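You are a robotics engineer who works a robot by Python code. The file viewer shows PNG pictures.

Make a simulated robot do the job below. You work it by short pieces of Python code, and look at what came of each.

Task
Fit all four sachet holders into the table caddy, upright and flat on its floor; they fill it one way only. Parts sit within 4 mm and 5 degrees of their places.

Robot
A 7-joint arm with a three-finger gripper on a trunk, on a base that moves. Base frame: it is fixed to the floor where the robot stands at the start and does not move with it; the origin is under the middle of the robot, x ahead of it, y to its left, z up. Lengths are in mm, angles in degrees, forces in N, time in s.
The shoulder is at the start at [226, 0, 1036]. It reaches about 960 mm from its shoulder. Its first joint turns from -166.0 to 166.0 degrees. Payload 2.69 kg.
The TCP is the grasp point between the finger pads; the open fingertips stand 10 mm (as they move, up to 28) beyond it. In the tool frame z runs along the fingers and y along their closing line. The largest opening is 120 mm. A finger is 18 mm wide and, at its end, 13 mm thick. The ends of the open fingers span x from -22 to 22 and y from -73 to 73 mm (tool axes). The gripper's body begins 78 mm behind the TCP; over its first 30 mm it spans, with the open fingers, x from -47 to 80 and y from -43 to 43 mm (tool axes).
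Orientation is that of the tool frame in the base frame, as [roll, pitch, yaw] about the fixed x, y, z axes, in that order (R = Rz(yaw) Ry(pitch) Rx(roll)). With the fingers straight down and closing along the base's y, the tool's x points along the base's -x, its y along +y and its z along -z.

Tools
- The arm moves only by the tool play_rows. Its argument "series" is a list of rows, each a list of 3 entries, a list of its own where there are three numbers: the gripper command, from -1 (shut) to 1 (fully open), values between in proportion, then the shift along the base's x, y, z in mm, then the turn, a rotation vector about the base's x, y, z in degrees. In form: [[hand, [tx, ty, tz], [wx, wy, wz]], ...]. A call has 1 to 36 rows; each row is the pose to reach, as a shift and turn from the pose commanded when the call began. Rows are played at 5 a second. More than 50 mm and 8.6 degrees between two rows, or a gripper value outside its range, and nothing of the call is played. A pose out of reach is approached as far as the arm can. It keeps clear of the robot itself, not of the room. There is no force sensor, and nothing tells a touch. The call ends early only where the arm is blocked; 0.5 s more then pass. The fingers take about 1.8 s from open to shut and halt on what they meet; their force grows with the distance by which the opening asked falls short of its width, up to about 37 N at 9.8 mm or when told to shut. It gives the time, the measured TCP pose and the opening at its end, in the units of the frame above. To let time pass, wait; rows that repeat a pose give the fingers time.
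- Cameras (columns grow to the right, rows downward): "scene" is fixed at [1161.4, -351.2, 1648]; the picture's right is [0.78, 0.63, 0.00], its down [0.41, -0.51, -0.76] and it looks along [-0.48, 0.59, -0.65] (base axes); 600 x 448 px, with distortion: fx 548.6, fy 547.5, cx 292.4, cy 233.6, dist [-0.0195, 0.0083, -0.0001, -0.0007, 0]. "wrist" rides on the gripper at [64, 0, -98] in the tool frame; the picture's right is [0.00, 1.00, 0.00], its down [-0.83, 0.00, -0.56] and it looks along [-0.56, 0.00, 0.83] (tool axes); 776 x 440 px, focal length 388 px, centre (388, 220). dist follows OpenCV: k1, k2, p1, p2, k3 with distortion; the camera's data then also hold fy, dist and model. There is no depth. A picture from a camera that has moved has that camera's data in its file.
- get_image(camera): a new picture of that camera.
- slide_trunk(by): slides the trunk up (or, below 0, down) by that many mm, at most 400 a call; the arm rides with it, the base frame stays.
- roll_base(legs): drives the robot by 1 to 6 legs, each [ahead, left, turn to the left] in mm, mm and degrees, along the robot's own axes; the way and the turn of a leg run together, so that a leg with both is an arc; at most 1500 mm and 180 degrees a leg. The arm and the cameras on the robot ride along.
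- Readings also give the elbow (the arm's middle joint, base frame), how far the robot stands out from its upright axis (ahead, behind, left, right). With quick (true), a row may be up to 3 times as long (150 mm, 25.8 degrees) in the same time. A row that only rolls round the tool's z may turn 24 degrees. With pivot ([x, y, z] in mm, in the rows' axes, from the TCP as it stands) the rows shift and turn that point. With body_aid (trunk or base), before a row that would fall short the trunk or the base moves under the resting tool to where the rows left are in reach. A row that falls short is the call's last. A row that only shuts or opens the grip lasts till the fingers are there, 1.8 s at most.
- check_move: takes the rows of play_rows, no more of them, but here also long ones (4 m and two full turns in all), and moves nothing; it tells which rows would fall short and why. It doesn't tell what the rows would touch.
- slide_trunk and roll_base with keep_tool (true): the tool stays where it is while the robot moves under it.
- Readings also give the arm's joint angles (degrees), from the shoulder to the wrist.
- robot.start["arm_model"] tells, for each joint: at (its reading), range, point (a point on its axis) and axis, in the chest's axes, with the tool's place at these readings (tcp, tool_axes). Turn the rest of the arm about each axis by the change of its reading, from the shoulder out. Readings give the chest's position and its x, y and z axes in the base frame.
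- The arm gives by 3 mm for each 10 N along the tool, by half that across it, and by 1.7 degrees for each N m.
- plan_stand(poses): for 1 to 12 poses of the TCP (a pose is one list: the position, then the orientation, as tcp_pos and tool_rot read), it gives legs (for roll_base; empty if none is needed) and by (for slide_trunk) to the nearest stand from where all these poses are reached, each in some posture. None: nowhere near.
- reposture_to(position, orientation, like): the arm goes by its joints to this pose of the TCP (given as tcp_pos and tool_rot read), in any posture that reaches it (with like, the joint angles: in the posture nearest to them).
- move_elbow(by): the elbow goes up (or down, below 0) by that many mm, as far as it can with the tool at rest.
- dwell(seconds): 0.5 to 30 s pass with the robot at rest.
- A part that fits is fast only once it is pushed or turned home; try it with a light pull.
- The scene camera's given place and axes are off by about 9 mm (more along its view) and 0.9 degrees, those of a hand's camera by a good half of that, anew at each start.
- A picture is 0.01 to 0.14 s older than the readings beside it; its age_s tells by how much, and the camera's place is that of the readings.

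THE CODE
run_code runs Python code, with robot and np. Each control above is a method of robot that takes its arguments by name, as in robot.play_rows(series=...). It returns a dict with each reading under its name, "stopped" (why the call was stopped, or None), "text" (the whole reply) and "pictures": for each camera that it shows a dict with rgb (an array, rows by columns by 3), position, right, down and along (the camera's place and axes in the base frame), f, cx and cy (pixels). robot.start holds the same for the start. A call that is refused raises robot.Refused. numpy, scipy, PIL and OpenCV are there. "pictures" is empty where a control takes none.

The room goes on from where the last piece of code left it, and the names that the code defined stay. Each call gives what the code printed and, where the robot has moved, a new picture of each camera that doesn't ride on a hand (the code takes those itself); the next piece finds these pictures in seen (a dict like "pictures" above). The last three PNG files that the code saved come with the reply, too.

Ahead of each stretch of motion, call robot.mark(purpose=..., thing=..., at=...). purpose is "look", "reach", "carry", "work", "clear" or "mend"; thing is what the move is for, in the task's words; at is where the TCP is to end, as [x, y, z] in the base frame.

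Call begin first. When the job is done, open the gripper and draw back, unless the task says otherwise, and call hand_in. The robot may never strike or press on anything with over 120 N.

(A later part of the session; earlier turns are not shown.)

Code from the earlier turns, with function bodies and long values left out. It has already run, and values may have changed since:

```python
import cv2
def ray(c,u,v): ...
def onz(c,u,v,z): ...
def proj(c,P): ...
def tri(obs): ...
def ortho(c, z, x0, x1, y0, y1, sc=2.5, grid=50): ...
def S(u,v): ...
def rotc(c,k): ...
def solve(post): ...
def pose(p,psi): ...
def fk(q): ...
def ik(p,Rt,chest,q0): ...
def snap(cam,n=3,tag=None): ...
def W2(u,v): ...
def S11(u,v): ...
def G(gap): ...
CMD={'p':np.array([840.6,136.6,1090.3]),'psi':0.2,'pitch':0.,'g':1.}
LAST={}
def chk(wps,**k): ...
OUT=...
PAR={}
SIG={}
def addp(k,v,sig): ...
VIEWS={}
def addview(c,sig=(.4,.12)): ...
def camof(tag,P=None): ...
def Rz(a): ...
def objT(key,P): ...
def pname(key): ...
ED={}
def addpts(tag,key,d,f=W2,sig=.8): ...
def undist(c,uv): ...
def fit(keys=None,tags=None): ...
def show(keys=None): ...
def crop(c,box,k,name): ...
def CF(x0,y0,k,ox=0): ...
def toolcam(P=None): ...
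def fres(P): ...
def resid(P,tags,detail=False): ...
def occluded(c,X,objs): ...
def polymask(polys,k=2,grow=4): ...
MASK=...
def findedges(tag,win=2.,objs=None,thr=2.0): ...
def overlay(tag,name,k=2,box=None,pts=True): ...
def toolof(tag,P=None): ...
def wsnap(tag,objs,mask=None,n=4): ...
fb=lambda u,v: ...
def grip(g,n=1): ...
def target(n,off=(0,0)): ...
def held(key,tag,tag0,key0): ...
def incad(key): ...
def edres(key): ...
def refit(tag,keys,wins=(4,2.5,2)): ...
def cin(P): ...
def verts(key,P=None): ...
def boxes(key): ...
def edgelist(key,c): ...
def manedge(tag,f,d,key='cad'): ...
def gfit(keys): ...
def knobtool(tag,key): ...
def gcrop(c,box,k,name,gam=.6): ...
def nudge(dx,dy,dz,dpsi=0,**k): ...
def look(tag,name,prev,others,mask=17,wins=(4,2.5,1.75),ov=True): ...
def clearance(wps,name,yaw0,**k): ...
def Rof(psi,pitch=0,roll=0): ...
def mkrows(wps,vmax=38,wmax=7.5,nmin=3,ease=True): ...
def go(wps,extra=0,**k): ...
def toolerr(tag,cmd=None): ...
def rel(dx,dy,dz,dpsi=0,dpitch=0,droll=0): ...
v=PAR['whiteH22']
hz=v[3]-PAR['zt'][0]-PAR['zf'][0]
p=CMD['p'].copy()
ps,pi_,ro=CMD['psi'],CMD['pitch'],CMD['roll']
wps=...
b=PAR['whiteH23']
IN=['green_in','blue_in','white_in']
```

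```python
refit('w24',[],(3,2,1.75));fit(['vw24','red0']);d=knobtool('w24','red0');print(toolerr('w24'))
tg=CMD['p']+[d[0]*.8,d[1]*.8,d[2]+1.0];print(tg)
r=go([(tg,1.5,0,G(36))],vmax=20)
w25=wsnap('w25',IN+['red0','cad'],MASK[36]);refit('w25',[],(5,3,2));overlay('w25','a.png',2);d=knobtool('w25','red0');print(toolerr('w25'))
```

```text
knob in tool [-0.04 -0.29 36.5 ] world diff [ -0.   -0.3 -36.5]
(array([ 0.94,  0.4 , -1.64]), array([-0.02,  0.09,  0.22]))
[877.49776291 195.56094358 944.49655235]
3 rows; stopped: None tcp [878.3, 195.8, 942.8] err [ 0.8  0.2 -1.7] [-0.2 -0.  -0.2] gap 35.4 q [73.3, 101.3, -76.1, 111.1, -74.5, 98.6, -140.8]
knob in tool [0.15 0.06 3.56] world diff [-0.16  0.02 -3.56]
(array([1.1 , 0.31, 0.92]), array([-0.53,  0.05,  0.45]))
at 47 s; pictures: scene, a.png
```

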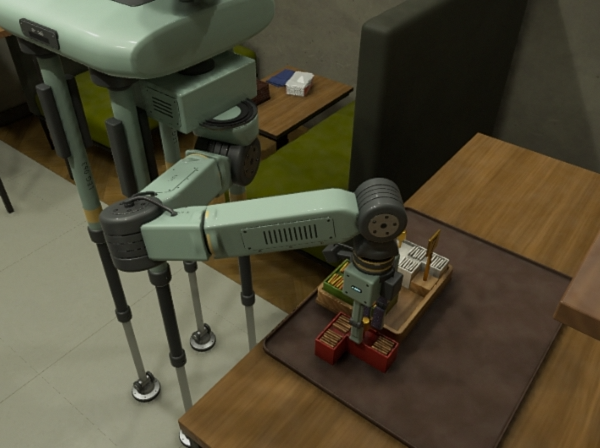

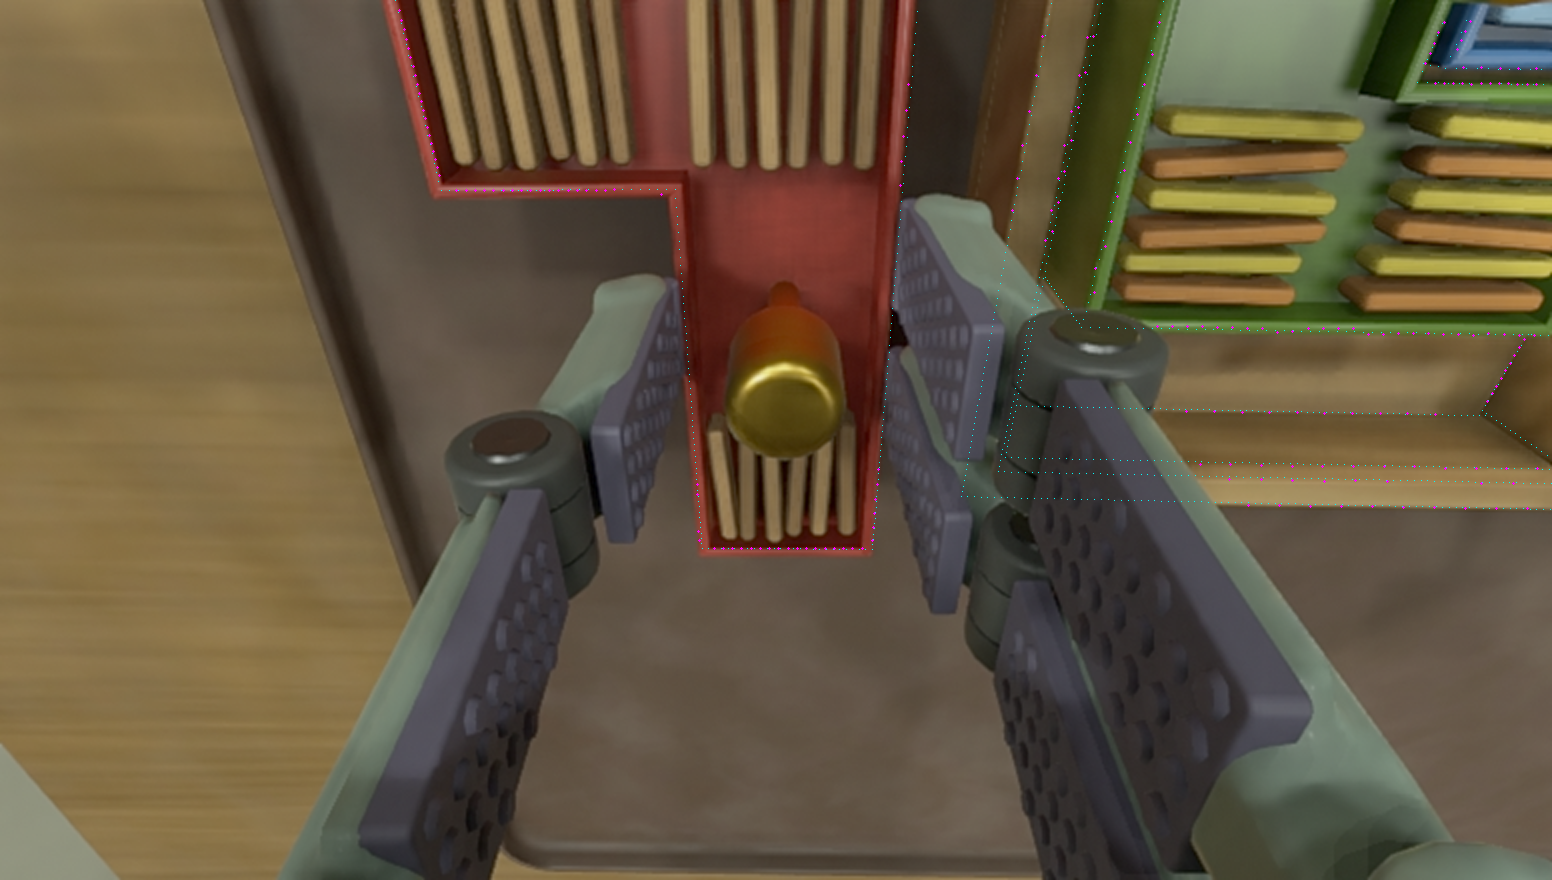

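```python
grip(-1);assert 14<LAST['finger_gap']<19
addpts('w25','red0',{'t1':(433,197),'t2':(670,197),'t3':(699,554),'t4':(872,554)});ED['w25']=[];fit(['vw25'],['w25']);refit('w25',[],(1.75,1.5));knobtool('w25','red0');print(toolerr('w25'))
w26=wsnap('w26',IN+['redH26','cad'],MASK[17]);b=PAR['red0'];addp('redH26',[b[0],b[1],b[2],PAR['zt'][0],0,0],[3,3,3,.7,.3,.3])
overlay('w26','a.png',2)
def clear3(wps,name,yaw0,z0,**k):
    rows,q=mkrows(wps,**k);X=np.array([[0,0,0,0]]+[r[1]+[r[2][2]] for r in rows]);n=len(X)
    Xi=np.array([np.interp(np.linspace(0,n-1,6*(n-1)+1),np.arange(n),X[:,j]) for j in range(4)]).T
    R,t=objT('cad',PAR);obs={'post':([(60,40)],4,1014),'sign':([(60,20)],2,1014),'gknob':([(-20,-81)],9,954),'rim':([(x,-110) for x in range(-90,91,10)],0,901),'green':([(x,-100) for x in range(-80,41,10)],0,920)}
    for nm,(pts,rad,top) in obs.items():
        Pw=np.c_[np.array(pts),np.zeros(len(pts))]@R.T+t;out=[]
        for x in Xi:
            p=CMD['p']+x[:3];o=((np.c_[OUT[name]*40,np.zeros(len(OUT[name]))]@Rz(yaw0+x[3]).T)+p)[:,:2].astype(np.float32)
            out.append(max(min(-cv2.pointPolygonTest(o,(float(s_[0]),float(s_[1])),True) for s_ in Pw)-rad,z0+x[2]-top))
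        print(nm,np.round(out[::6]).tolist())
tp,ty=target('red');ps=CMD['psi']+ty-b[2];print(tp,ty,ps);p=CMD['p'].copy()
wps=[(p+[3,-1,38],0,0,-1),([915,205,1008],-30,0,-1),([925,255,1009],-75,0,-1),([908,290,1008],-89,0,-1),([tp[0]-.7,tp[1]-1,1006.5],ps,0,-1)]
clear3(wps,'red',b[2],863.8,vmax=30);chk(wps,vmax=30)
```

```text
gap 16.6 [878.3, 195.8, 942.7] 48.3 None
knob in tool [-0.16 -0.32  1.59] world diff [ 0.17 -0.31 -1.59]
(array([ 0.78,  0.65, -1.05]), array([-0.07,  0.06,  0.14]))
[896.15460938 305.47286894] -89.31235707182283 -89.6349987387514
post [165.0, 166.0, 167.0, 166.0, 162.0, 150.0, 137.0, 127.0, 117.0, 107.0, 98.0, 89.0, 81.0, 73.0, 61.0, 41.0, 25.0, 17.0]
sign [147.0, 148.0, 149.0, 148.0, 144.0, 133.0, 119.0, 109.0, 99.0, 89.0, 80.0, 71.0, 63.0, 56.0, 43.0, 23.0, 7.0, -1.0]
gknob [41.0, 41.0, 40.0, 37.0, 34.0, 37.0, 44.0, 45.0, 43.0, 37.0, 27.0, 18.0, 21.0, 30.0, 35.0, 41.0, 49.0, 50.0]
rim [19.0, 20.0, 20.0, 16.0, 18.0, 23.0, 26.0, 26.0, 27.0, 27.0, 27.0, 27.0, 27.0, 27.0, 27.0, 27.0, 26.0, 25.0]
green [30.0, 30.0, 30.0, 26.0, 18.0, 8.0, 7.0, 7.0, 8.0, 8.0, 8.0, 8.0, 8.0, 8.0, 28.0, 18.0, 7.0, 6.0]
17 every row is in reach
at 48 s; pictures: scene, a.png
```

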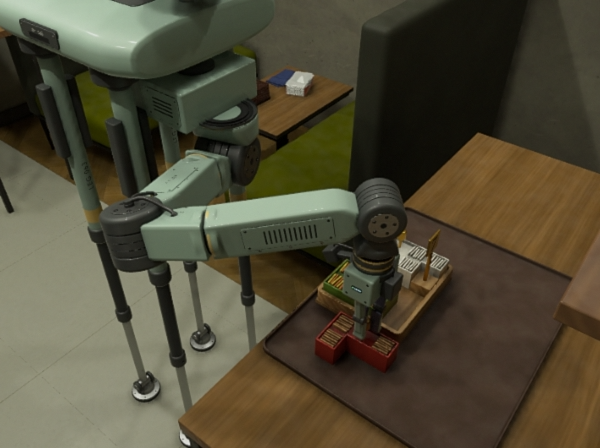

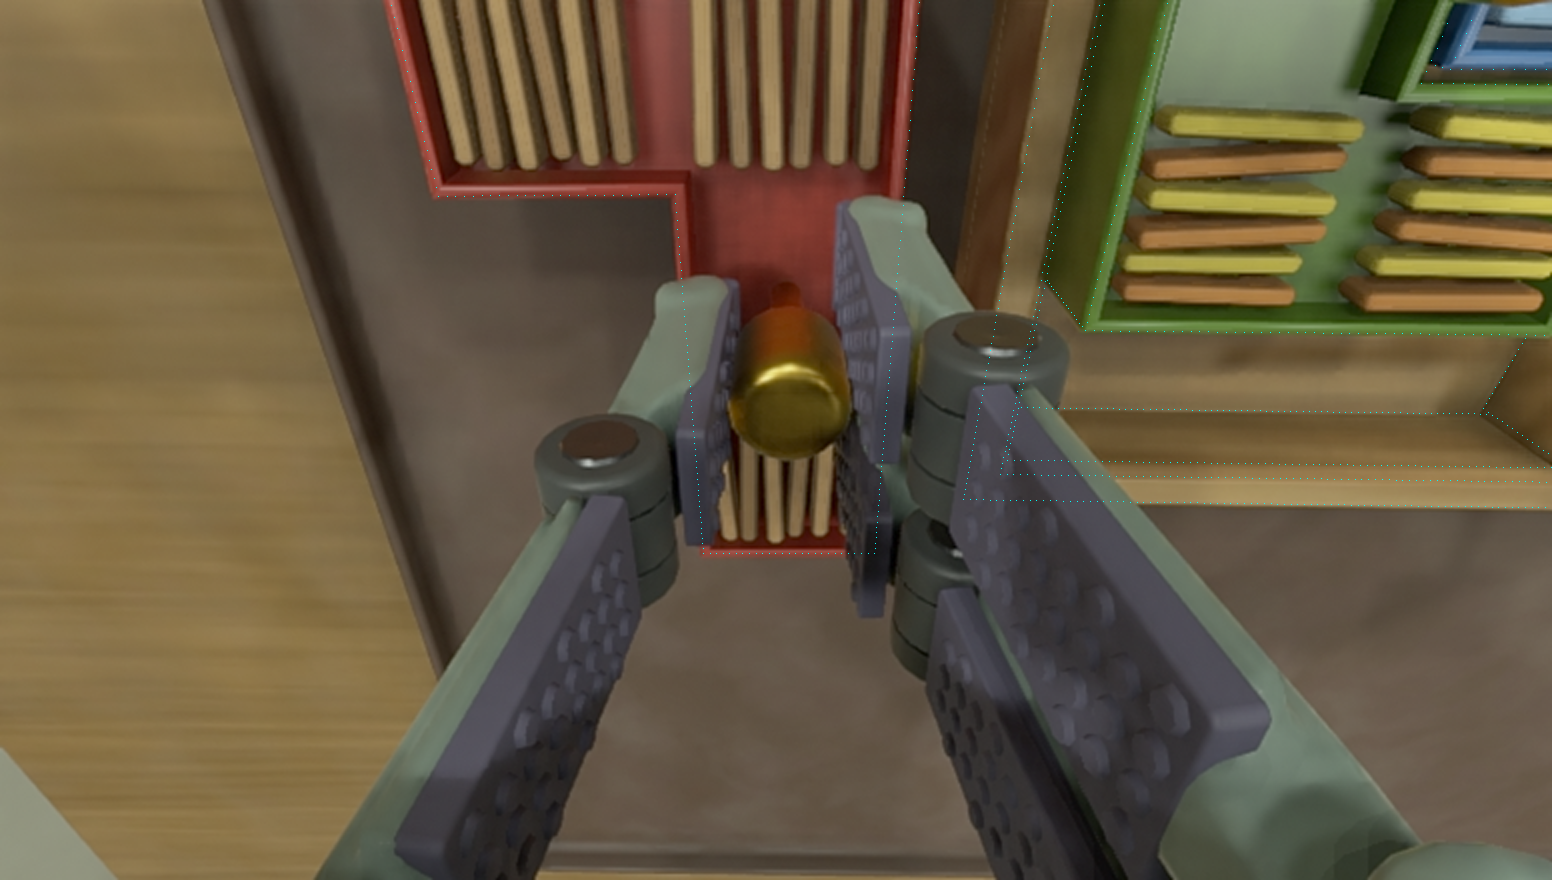

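```python
refit('w26',['redH26'],(1.75,1.5));show(['redH26']);ps=CMD['psi']+ty-PAR['redH26'][2]
wps=[(p+[3,-1,40],0,0,-1),([918,203,1013],-30,0,-1),([930,252,1014],-75,0,-1),([908,286,1009],-89,0,-1),([tp[0]-1,tp[1]-2.5,1006],ps,0,-1)]
clear3(wps,'red',b[2],863.8,vmax=30)
robot.mark(purpose='carry',thing='red sachet holder',at=[896.2,305.5,955.5])
r=go(wps,vmax=30)
look('w27','red','w26',IN,wins=(2.5,2))
```

```text
redH26 [878.19 196.65   2.12 862.59  -0.17   0.77] +- [0.21 0.26 0.2  0.26 0.27 0.16]
post [165.0, 166.0, 167.0, 167.0, 162.0, 151.0, 138.0, 129.0, 119.0, 110.0, 101.0, 92.0, 84.0, 77.0, 64.0, 44.0, 27.0, 18.0]
sign [147.0, 148.0, 149.0, 149.0, 145.0, 134.0, 121.0, 111.0, 101.0, 92.0, 83.0, 75.0, 68.0, 60.0, 46.0, 26.0, 9.0, 0.0]
gknob [41.0, 41.0, 41.0, 38.0, 35.0, 39.0, 47.0, 49.0, 47.0, 41.0, 31.0, 23.0, 25.0, 35.0, 39.0, 39.0, 47.0, 50.0]
rim [19.0, 20.0, 20.0, 16.0, 21.0, 27.0, 31.0, 31.0, 32.0, 32.0, 32.0, 32.0, 32.0, 32.0, 31.0, 29.0, 26.0, 24.0]
green [30.0, 30.0, 30.0, 26.0, 19.0, 9.0, 12.0, 12.0, 13.0, 13.0, 13.0, 13.0, 13.0, 13.0, 26.0, 18.0, 7.0, 5.0]
17 rows; stopped: None tcp [896.5, 303.5, 1006.1] err [1.3 0.5 0.1] [-0.1   0.3   0.33] gap 16.6 q [60.5, 114.1, -76.6, 105.5, -62.8, 95.6, -40.9]
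redH27 knob base off [ 1.07 -1.5 ] above floor 50.47 rot [ 1.15 -0.14  0.12]
 nominal [[1.0, 19.0], [1.0, -19.0], [41.0, -19.0], [41.0, -99.0], [79.0, -99.0], [79.0, 19.0]]
 bottom off [[0.9, -1.6, 51.5], [1.0, -1.6, 50.7], [1.0, -1.5, 50.8], [1.2, -1.5, 49.2], [1.2, -1.4, 49.3], [0.9, -1.5, 51.7]]
 top off [[0.8, -2.5], [0.9, -2.5], [0.9, -2.4], [1.1, -2.4], [1.1, -2.3], [0.8, -2.3]]
(array([ 1.83,  0.86, -0.05]), array([0.02, 0.25, 0.59]))
at 52 s; pictures: scene, a.png
```

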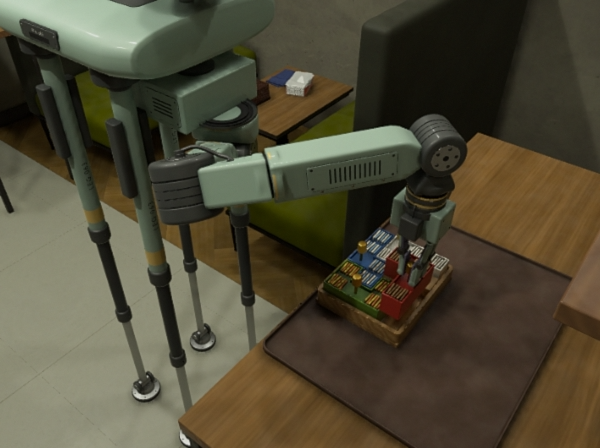

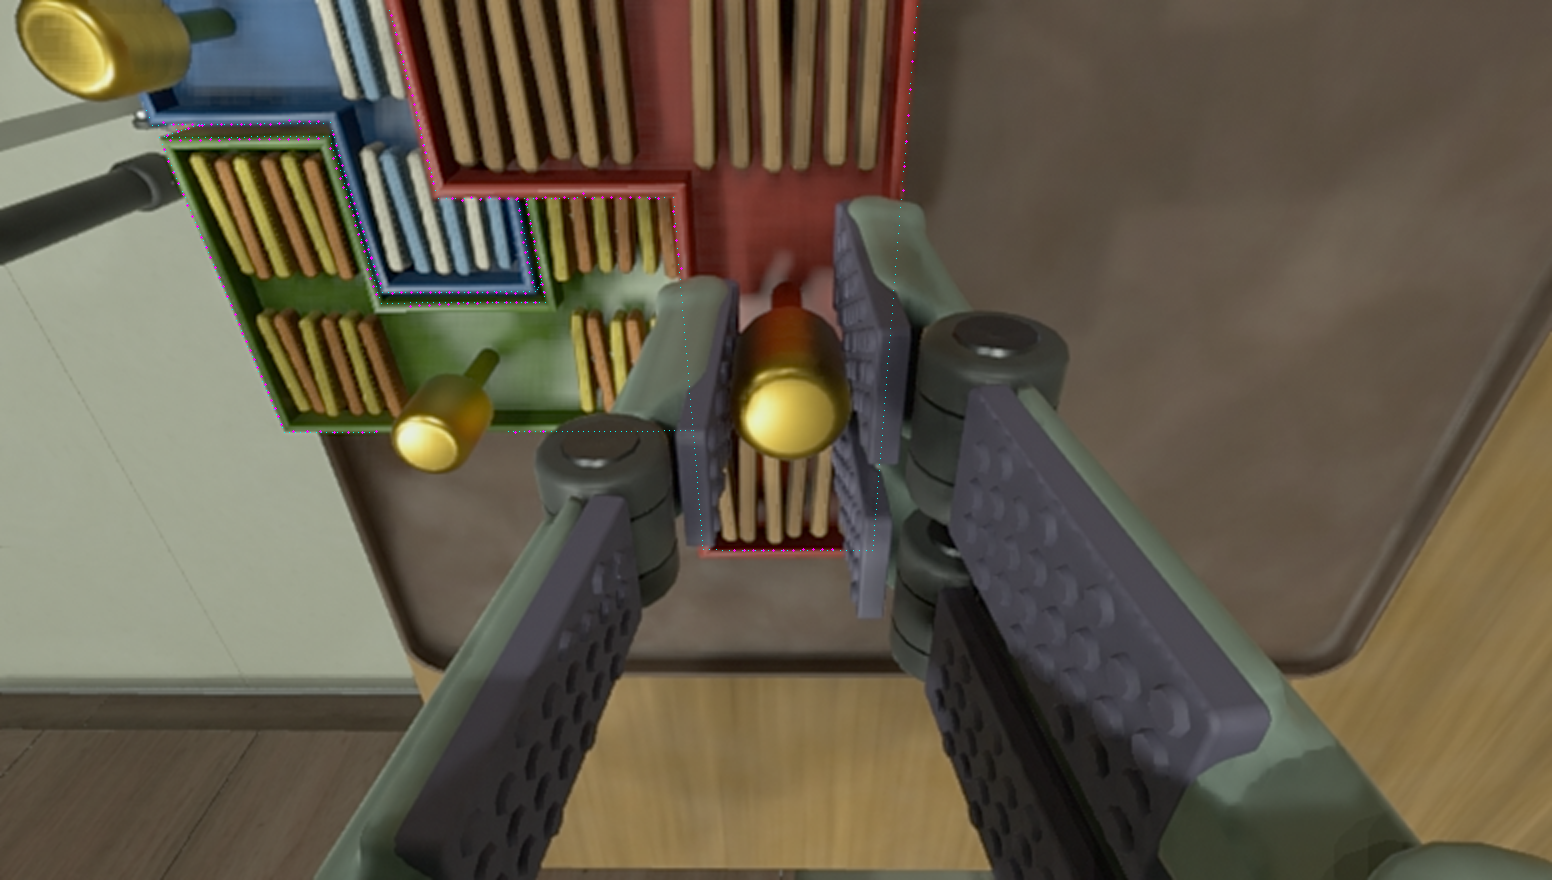

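```python
w27=VIEWS['w27']
gcrop(w27,(180,0,480,290),5,'a.png')
s6=snap('scene',6,'s6');s6['objs']=IN+['redH27','cad'];addview(s6)
m=np.zeros((448,600),np.uint8);cv2.fillPoly(m,[np.array([(100,0),(480,0),(440,250),(420,290),(395,280),(392,215),(100,240)])],1);s6['mask']=m>0
overlay('s6','b.png',8,(305,210,465,355))
```

```text
at 52 s; pictures: a.png, b.png
```

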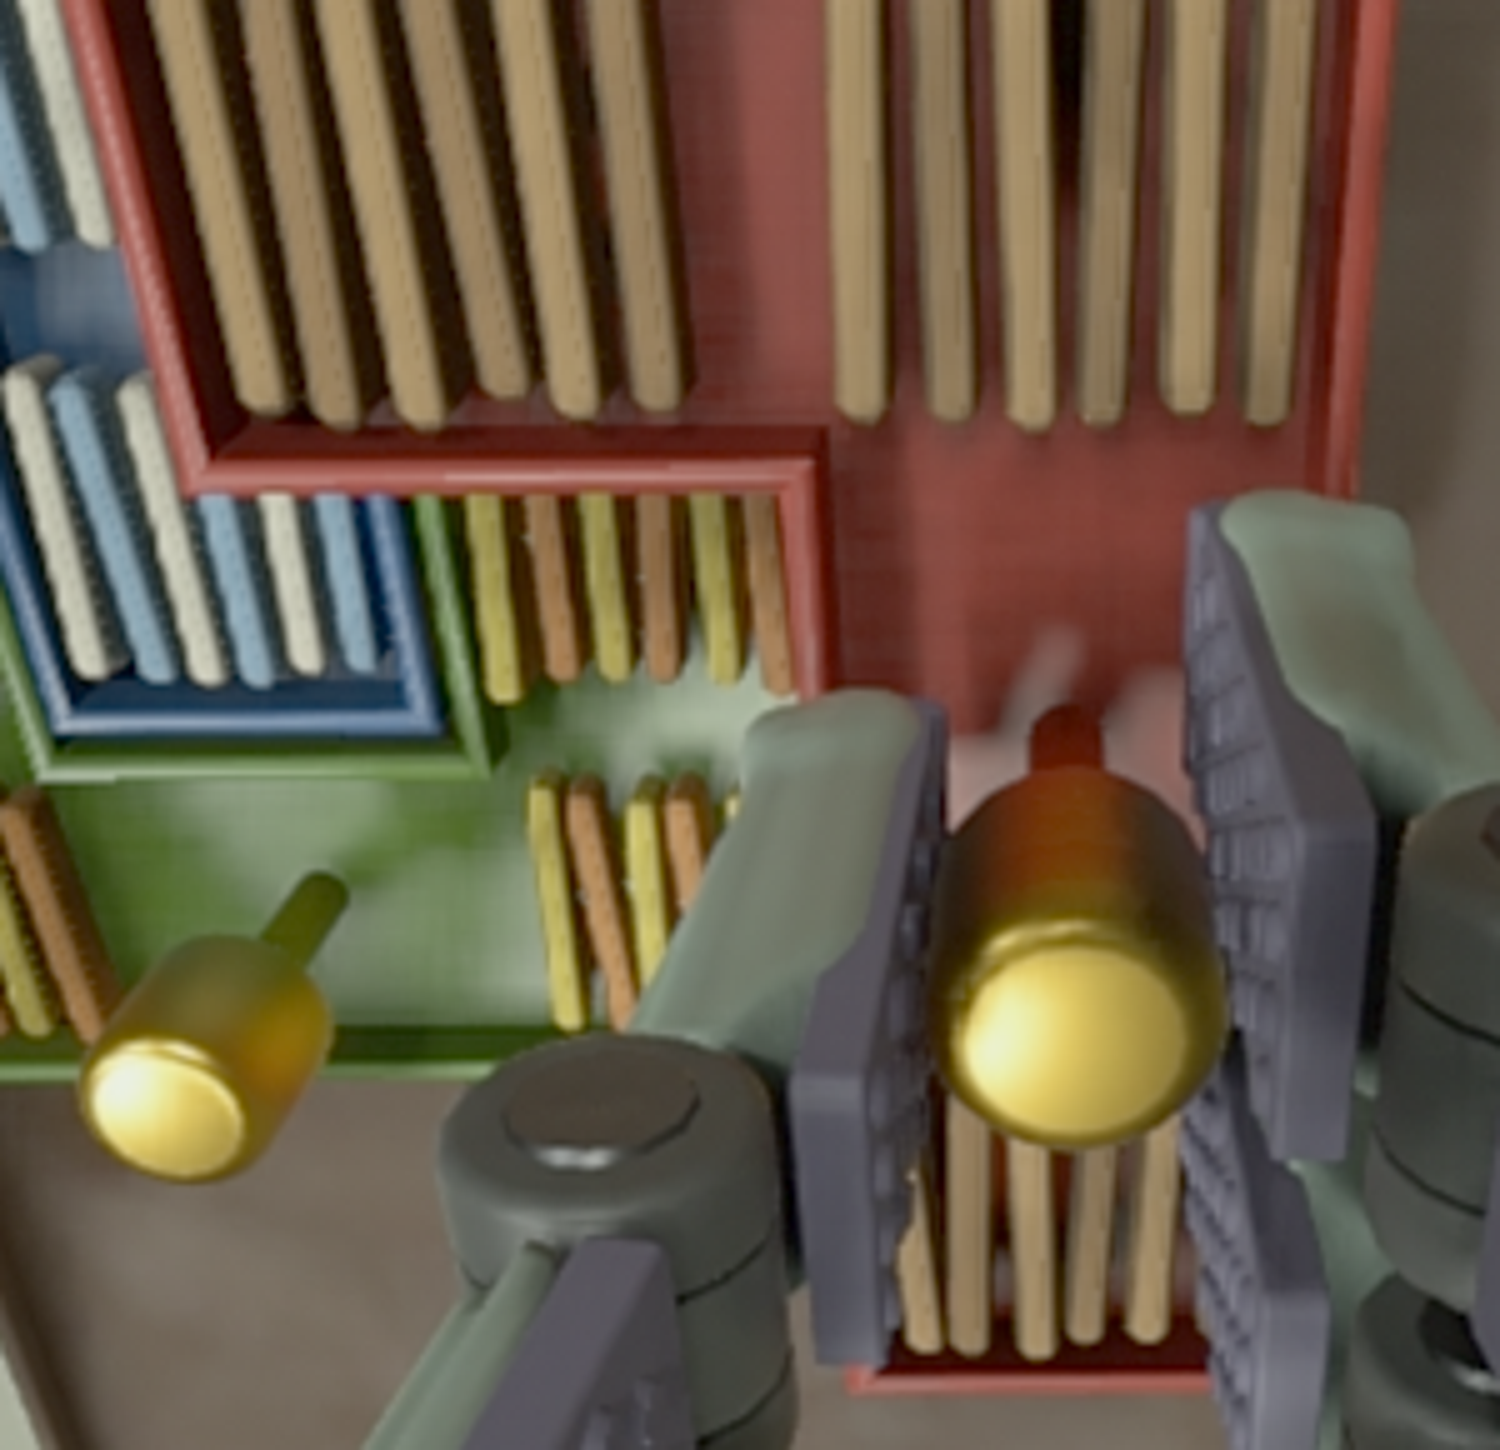

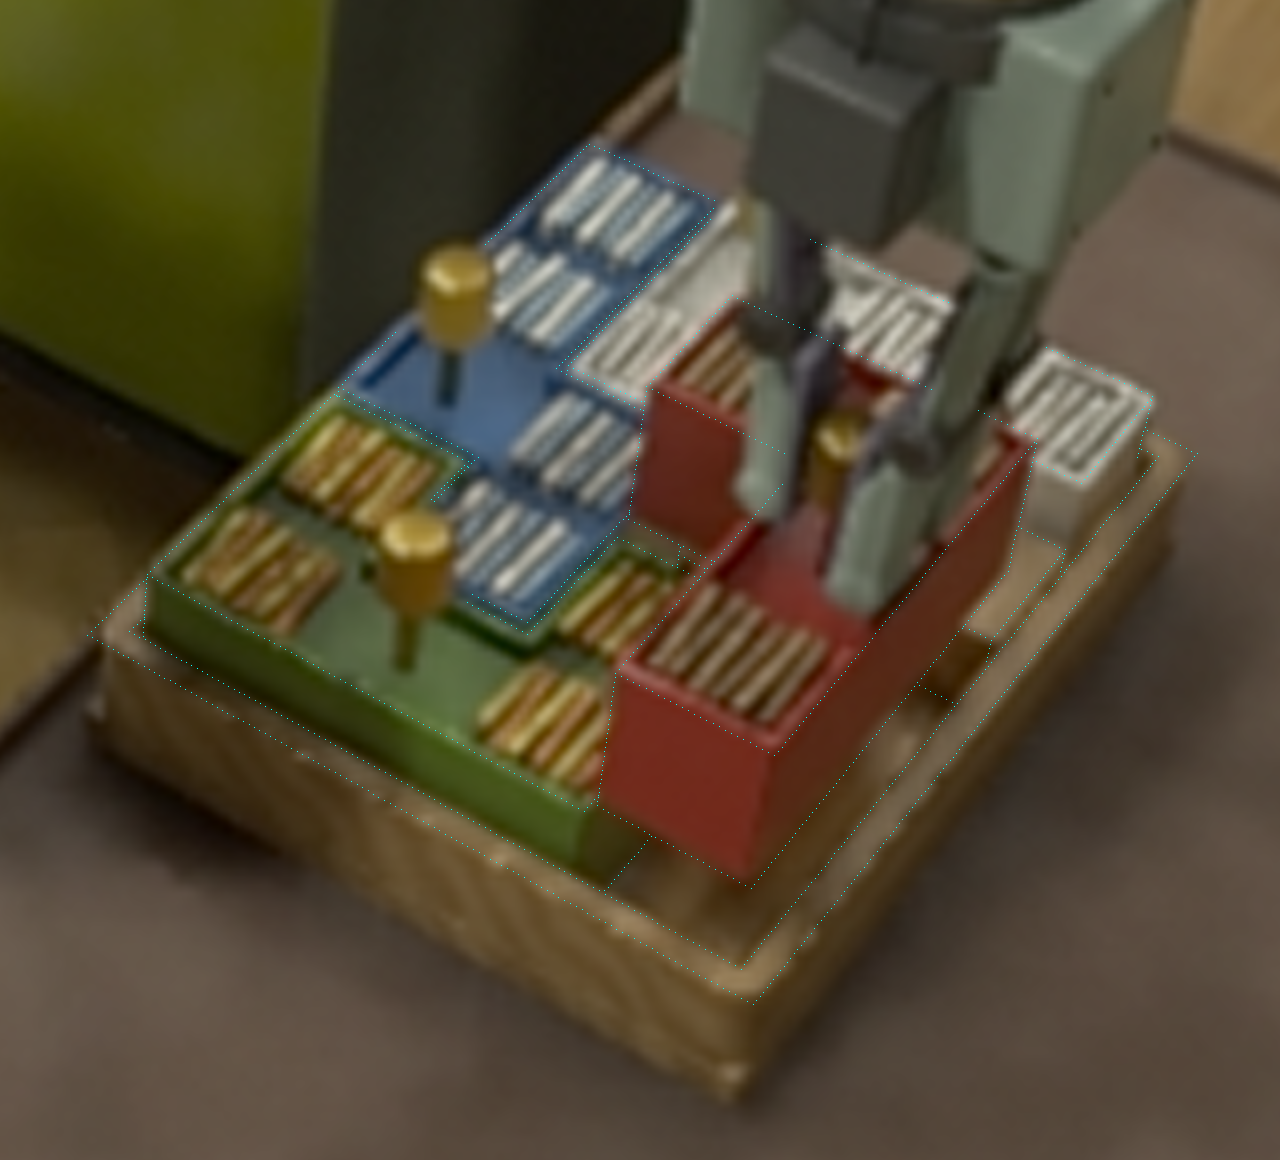

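```python
fc=CF(180,0,5)
REDP={'t1':(184,493),'t2':(779,495),'t3':(846,1393)}
REDE={'t3t4':[(900,1393),(1190,1393)],'t4t5':[(1397,10),(1360,450)],'t0t1':[(60,10),(178,470)],'t2t3':[(781,520),(796,680)]}
held('redH27','w27','w25','red0');print('as before the grip',PAR['redH27'].round(2));SIG['redH27'][4:]=.5
ED['w27']=[e for e in ED['w27'] if e[0]!='redH27'];addpts('w27','redH27',REDP,fc,.6);manedge('w27',fc,REDE,'redH27')
fit(['redH27','vw27'],['w27']);print(PAR['redH27'].round(2))
for t in('w27','s6'): findedges(t,1.3)
edres('redH27')
fit(['redH27','vw27','green_in','blue_in','white_in','vw24','vw25','smount']);show(['redH27','vw27'])
for k in IN+['redH27']: incad(k)
print(toolerr('w27'));overlay('w27','a.png',3,(60,0,480,300))
```

```text
as before the grip [896.41 303.61 -89.16 926.35  -0.04   0.18]
[896.74 303.56 -89.56 926.88   0.19   0.21]
w27 t0t1 8 0.16 0.2 | w27 t1t2 22 0.05 0.19 | w27 t2t3 5 -0.32 0.63 | w27 t3t4 12 -0.27 0.22 | w27 t4t5 7 -0.54 0.43 | 
redH27 [896.35 303.28 -89.62 926.46   0.     0.64] +- [0.29 0.24 0.17 0.32 0.18 0.35]
vw27 [ 0.38 -0.43 -0.03  0.05  0.01  0.12] +- [0.25 0.29 0.26 0.08 0.07 0.08]
green_in knob base off [-0.56 -1.15] above floor 1.54 rot [-0.19  0.12  0.17]
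 nominal [[-79.0, -21.0], [-79.0, -99.0], [39.0, -99.0], [39.0, -21.0], [1.0, -21.0], [1.0, -61.0], [-41.0, -61.0], [-41.0, -21.0]]
 bottom off [[-0.7, -1.3, 1.5], [-0.5, -1.3, 1.7], [-0.5, -1.0, 1.5], [-0.7, -1.0, 1.2], [-0.7, -1.1, 1.3], [-0.6, -1.1, 1.4], [-0.6, -1.2, 1.5], [-0.7, -1.2, 1.4]]
 top off [[-0.6, -1.2], [-0.4, -1.2], [-0.4, -0.8], [-0.6, -0.8], [-0.6, -0.9], [-0.5, -0.9], [-0.5, -1.1], [-0.6, -1.1]]
blue_in knob base off [-1.1 -0.1] above floor 1.17 rot [-0.27 -0.32  0.28]
 nominal [[-79.0, -19.0], [-39.0, -19.0], [-39.0, -59.0], [-1.0, -59.0], [-1.0, 19.0], [-41.0, 19.0], [-41.0, 99.0], [-79.0, 99.0]]
 bottom off [[-1.0, -0.2, 1.2], [-1.0, 0.0, 1.4], [-0.8, 0.0, 1.6], [-0.8, 0.2, 1.8], [-1.2, 0.2, 1.4], [-1.2, -0.0, 1.2], [-1.6, -0.0, 0.8], [-1.6, -0.2, 0.6]]
 top off [[-1.2, 0.0], [-1.2, 0.2], [-1.0, 0.2], [-1.1, 0.4], [-1.4, 0.4], [-1.4, 0.2], [-1.8, 0.2], [-1.8, 0.0]]
white_in knob base off [-1.2   1.05] above floor 0.91 rot [0.18 0.02 0.92]
 nominal [[39.0, 21.0], [39.0, 61.0], [79.0, 61.0], [79.0, 99.0], [-39.0, 99.0], [-39.0, 21.0]]
 bottom off [[-0.3, 2.0, 0.7], [-0.9, 2.0, 0.8], [-0.9, 2.6, 0.8], [-1.5, 2.6, 0.9], [-1.5, 0.7, 1.0], [-0.2, 0.8, 0.7]]
 top off [[-0.2, 1.9], [-0.9, 1.9], [-0.9, 2.5], [-1.5, 2.5], [-1.5, 0.6], [-0.2, 0.6]]
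redH27 knob base off [ 0.25 -2.25] above floor 51.77 rot [ 0.01  0.64 -0.3 ]
 nominal [[1.0, 19.0], [1.0, -19.0], [41.0, -19.0], [41.0, -99.0], [79.0, -99.0], [79.0, 19.0]]
 bottom off [[0.6, -1.9, 52.4], [0.4, -1.9, 52.4], [0.4, -2.1, 52.0], [-0.1, -2.1, 52.0], [-0.1, -2.4, 51.6], [0.6, -2.4, 51.6]]
 top off [[1.1, -1.9], [0.8, -1.9], [0.8, -2.2], [0.4, -2.2], [0.4, -2.4], [1.0, -2.4]]
(array([ 1.81,  0.83, -0.02]), array([0.01, 0.24, 0.56]))
at 52 s; pictures: a.png
```

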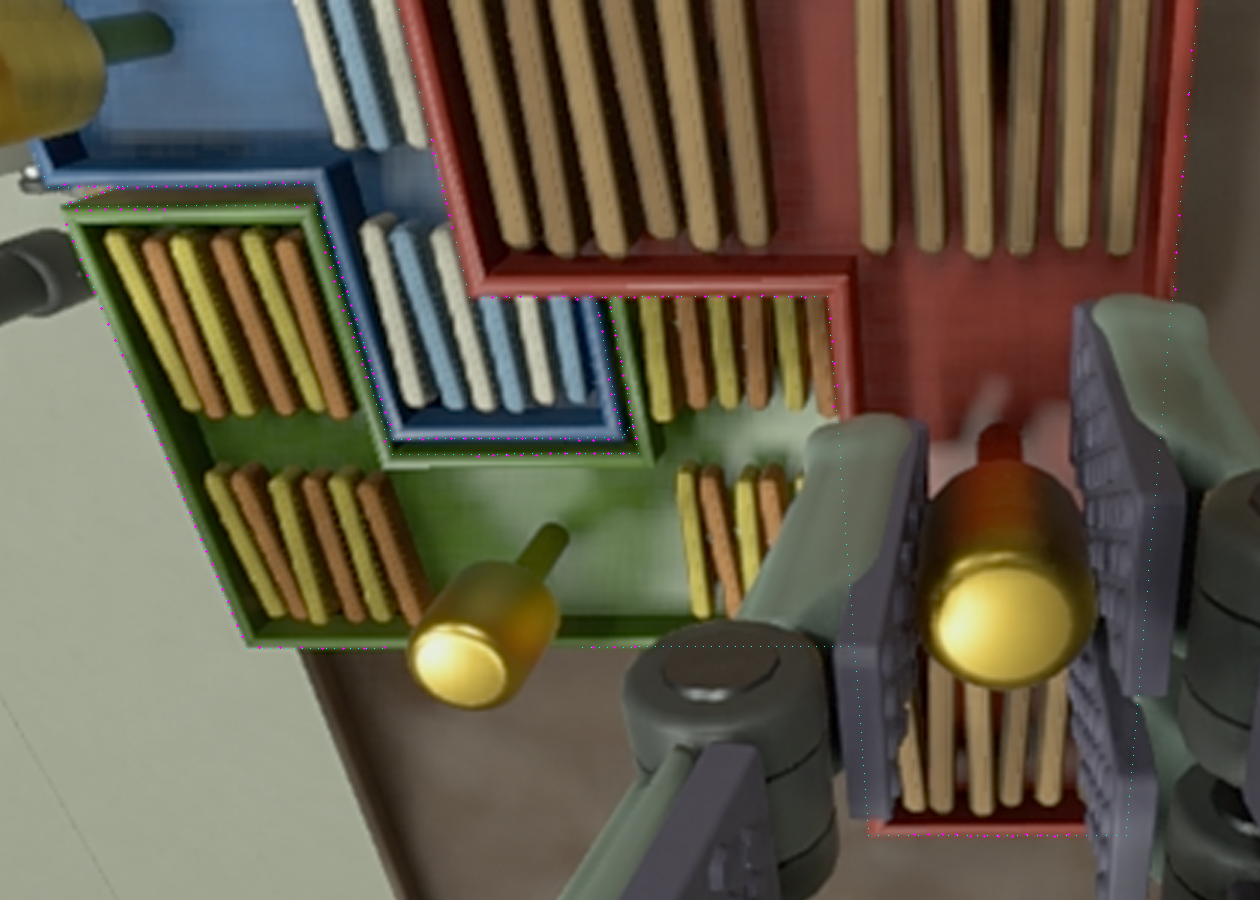

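```python
r=go([rel(-.6,2.3,-3.5,.25),rel(-.6,2.3,-18,.25)],vmax=7)
def look(tag,name,prev,others,mask=17,wins=(3,2)):
    key=name+'H'+tag[1:];wsnap(tag,others+[key,'cad'],MASK[mask]);pk=name+'H'+prev[1:];held(key,tag,prev,pk)
    for w_ in wins:
        ED[tag]=[];findedges(tag,w_,others+['cad']);fit(['v'+tag],[tag]);held(key,tag,prev,pk)
    SIG[key][4:]=.5
    findedges(tag,1.3);fit(['v'+tag,key],[tag])
    a,b=VIEWS[tag]['rgbf'],VIEWS[prev]['rgbf']
    for bx in [(225,5,450,95),(362,232,420,278)]:
        f=lambda im:cv2.cvtColor(im[bx[1]:bx[3],bx[0]:bx[2]].astype(np.float32),cv2.COLOR_RGB2GRAY)
        print('in-hand shift px',np.round(cv2.phaseCorrelate(f(b),f(a))[0],2),end=' ')
    print();incad(key);print(toolerr(tag));overlay(tag,'a.png',2)
look('w28','red','w27',IN)
```

```text
4 rows; stopped: None tcp [896.4, 307.0, 987.3] err [ 1.9  1.7 -0.7] [-0.1   0.4   0.18] gap 16.6 q [60.5, 113.0, -78.0, 107.2, -64.2, 94.1, -40.1]
in-hand shift px [ 0.53 -0.  ] in-hand shift px [-0.02  0.11] 
redH28 knob base off [-0.72 -0.44] above floor 33.82 rot [ 0.3   0.62 -0.34]
 nominal [[1.0, 19.0], [1.0, -19.0], [41.0, -19.0], [41.0, -99.0], [79.0, -99.0], [79.0, 19.0]]
 bottom off [[-0.4, -0.1, 34.8], [-0.6, -0.1, 34.6], [-0.6, -0.3, 34.1], [-1.1, -0.3, 33.7], [-1.1, -0.6, 33.3], [-0.4, -0.6, 33.9]]
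 top off [[0.1, -0.3], [-0.1, -0.3], [-0.1, -0.6], [-0.6, -0.6], [-0.6, -0.8], [0.1, -0.8]]
(array([ 1.52,  0.16, -0.22]), array([-0.  ,  0.41,  0.41]))
at 53 s; pictures: scene, a.png
```

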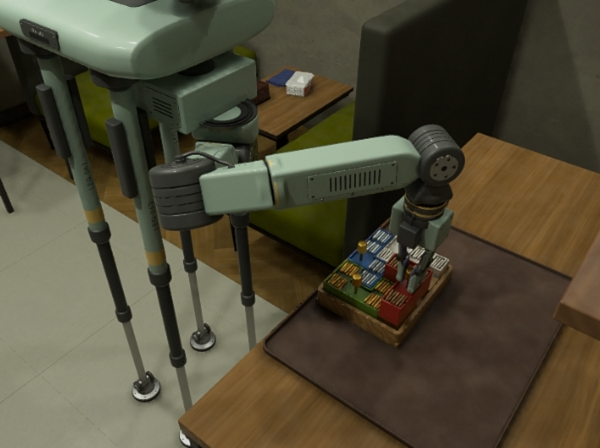

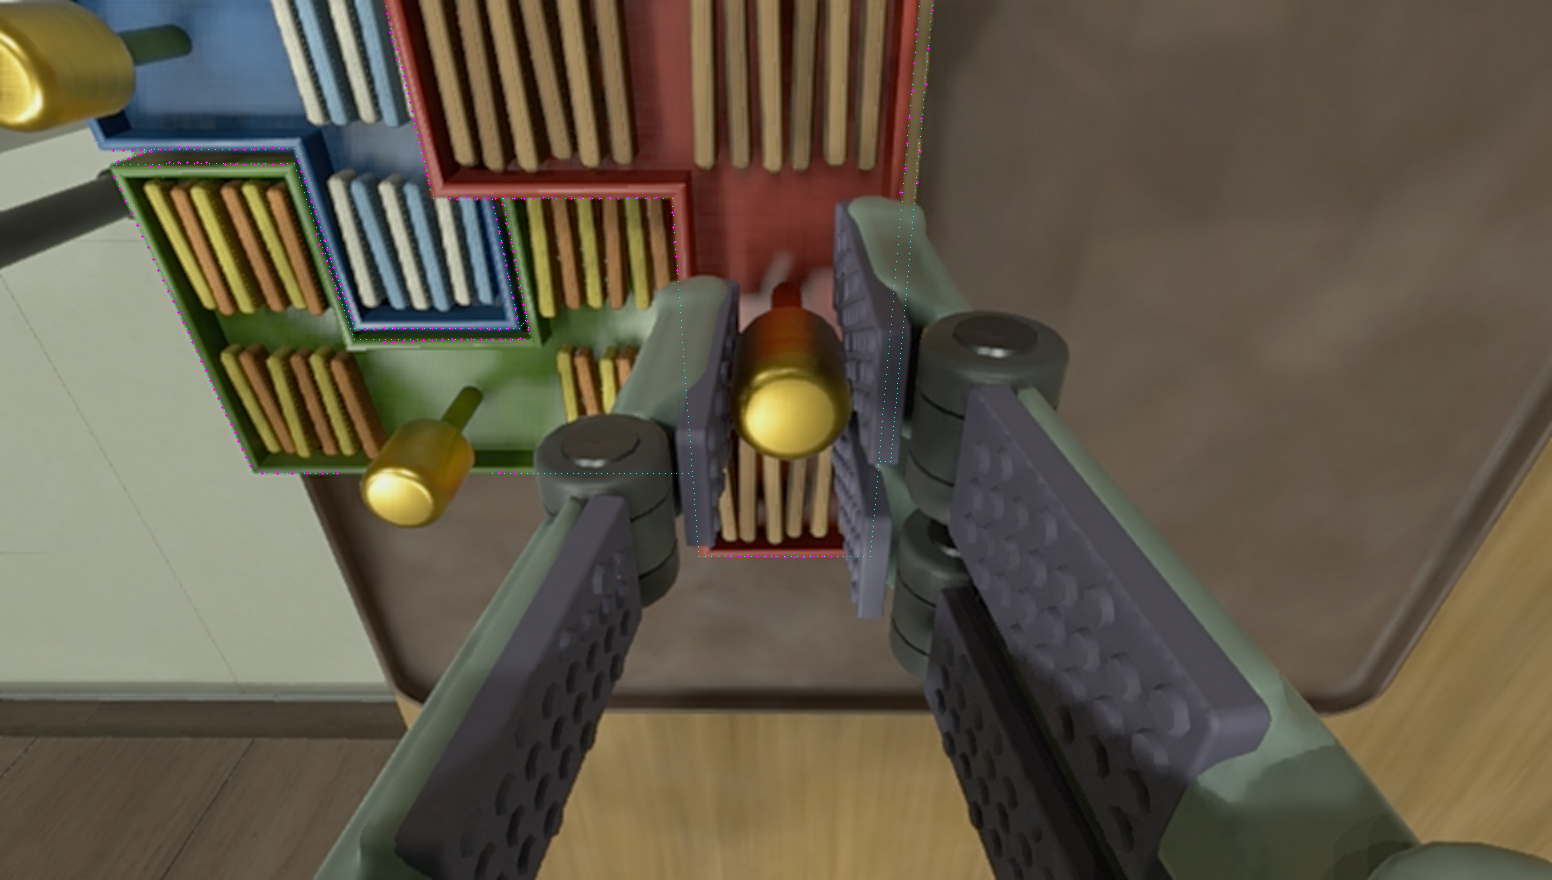

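```python
r=go([rel(.2,.4,-4,.25),rel(.2,.4,-15,.25)],vmax=7)
look('w29','red','w28',IN)
v=PAR['redH29'];hz=v[3]-PAR['zt'][0]-PAR['zf'][0]
if hz<21 and np.abs(v[4:]).max()<1.1:
    r=go([rel(0,0,-(hz-.3))],vmax=7)
    look('w30','red','w29',IN)
```

```text
4 rows; stopped: None tcp [897.5, 306.5, 973.5] err [2.8 0.8 0.5] [-0.1   0.4  -0.07] gap 16.6 q [60.5, 112.0, -79.2, 108.4, -65.4, 92.8, -39.6]
in-hand shift px [ 0.49 -0.01] in-hand shift px [-0.01  0.02] 
redH29 knob base off [-0.87 -0.32] above floor 19.09 rot [ 0.38  0.46 -0.52]
 nominal [[1.0, 19.0], [1.0, -19.0], [41.0, -19.0], [41.0, -99.0], [79.0, -99.0], [79.0, 19.0]]
 bottom off [[-0.3, 0.2, 20.0], [-0.7, 0.2, 19.7], [-0.7, -0.1, 19.4], [-1.4, -0.1, 18.8], [-1.4, -0.5, 18.5], [-0.3, -0.5, 19.3]]
 top off [[0.0, -0.1], [-0.3, -0.1], [-0.3, -0.4], [-1.1, -0.4], [-1.1, -0.8], [0.0, -0.8]]
(array([ 1.11, -0.02,  0.04]), array([-0.01,  0.4 ,  0.13]))
4 rows; stopped: None tcp [894.9, 308.0, 955.2] err [0.2 2.3 1. ] [ 0.1   0.3  -0.07] gap 16.6 q [60.5, 110.9, -80.8, 109.8, -67.0, 91.3, -39.0]
in-hand shift px [0.53 0.03] in-hand shift px [-0.03 -0.01] 
redH30 knob base off [-1.11  0.65] above floor 1.39 rot [-0.12  0.65 -0.04]
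 nominal [[1.0, 19.0], [1.0, -19.0], [41.0, -19.0], [41.0, -99.0], [79.0, -99.0], [79.0, 19.0]]
 bottom off [[-1.1, 0.7, 1.9], [-1.1, 0.7, 2.0], [-1.1, 0.7, 1.6], [-1.2, 0.7, 1.7], [-1.2, 0.6, 1.3], [-1.1, 0.6, 1.0]]
 top off [[-0.6, 0.8], [-0.6, 0.8], [-0.6, 0.7], [-0.7, 0.7], [-0.7, 0.7], [-0.6, 0.7]]
(array([1.04, 1.03, 1.16]), array([-0.12,  0.5 ,  0.19]))
at 56 s; pictures: scene, a.png
```

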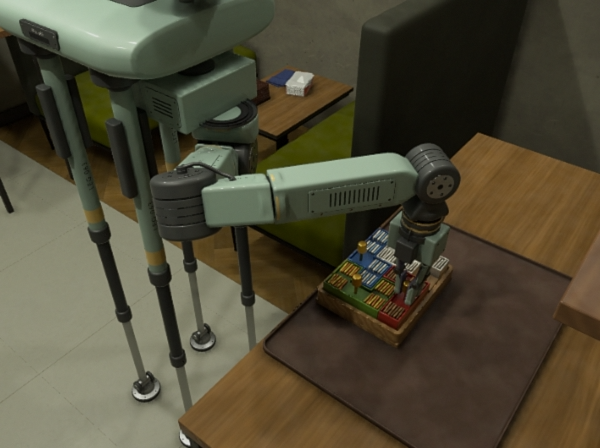

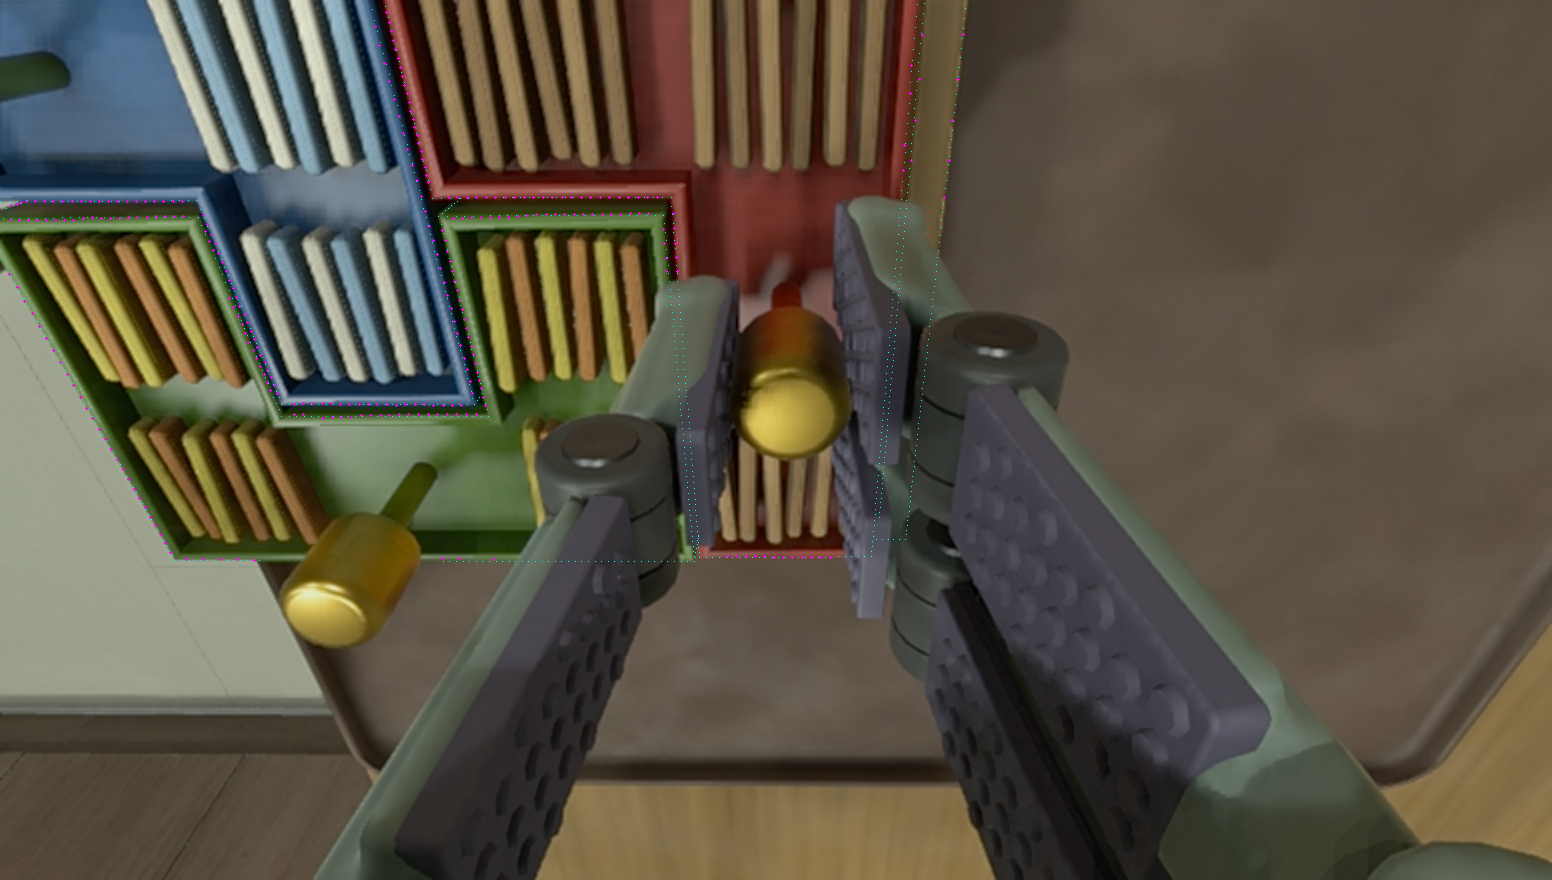

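```python
p=CMD['p'].copy();ps=CMD['psi']
robot.mark(purpose='clear',thing='red sachet holder',at=[835,425,1120])
grip(G(36))
wps=[(p+[0,0,42],ps,0,G(36)),([875,325,1065],ps,0,G(55)),([835,425,1120],ps,0,1)]
chk(wps);r=go(wps,vmax=38)
b=PAR['redH30'];addp('red_in',[b[0],b[1],b[2],b[3],0,0],[2,2,2,2,1,1]);ALL=IN+['red_in']
w31=wsnap('w31',ALL+['cad'],MASK[120]);s7=snap('scene',6,'s7');s7['objs']=ALL+['cad'];addview(s7)
gcrop(w31,(200,0,620,330),3,'a.png',.8);gcrop(s7,(305,205,465,355),8,'b.png',.8)
```

```text
gap 36.0 [895.1, 306.9, 952.7] 56.3 None
9 every row is in reach
9 rows; stopped: None tcp [836.3, 424.0, 1119.8] err [ 1.3 -1.  -0.2] [ 0.   -0.1  -0.07] gap 119.7 q [46.2, 119.9, -62.6, 101.3, -53.7, 107.1, -22.1]
at 59 s; pictures: scene, a.png, b.png
```

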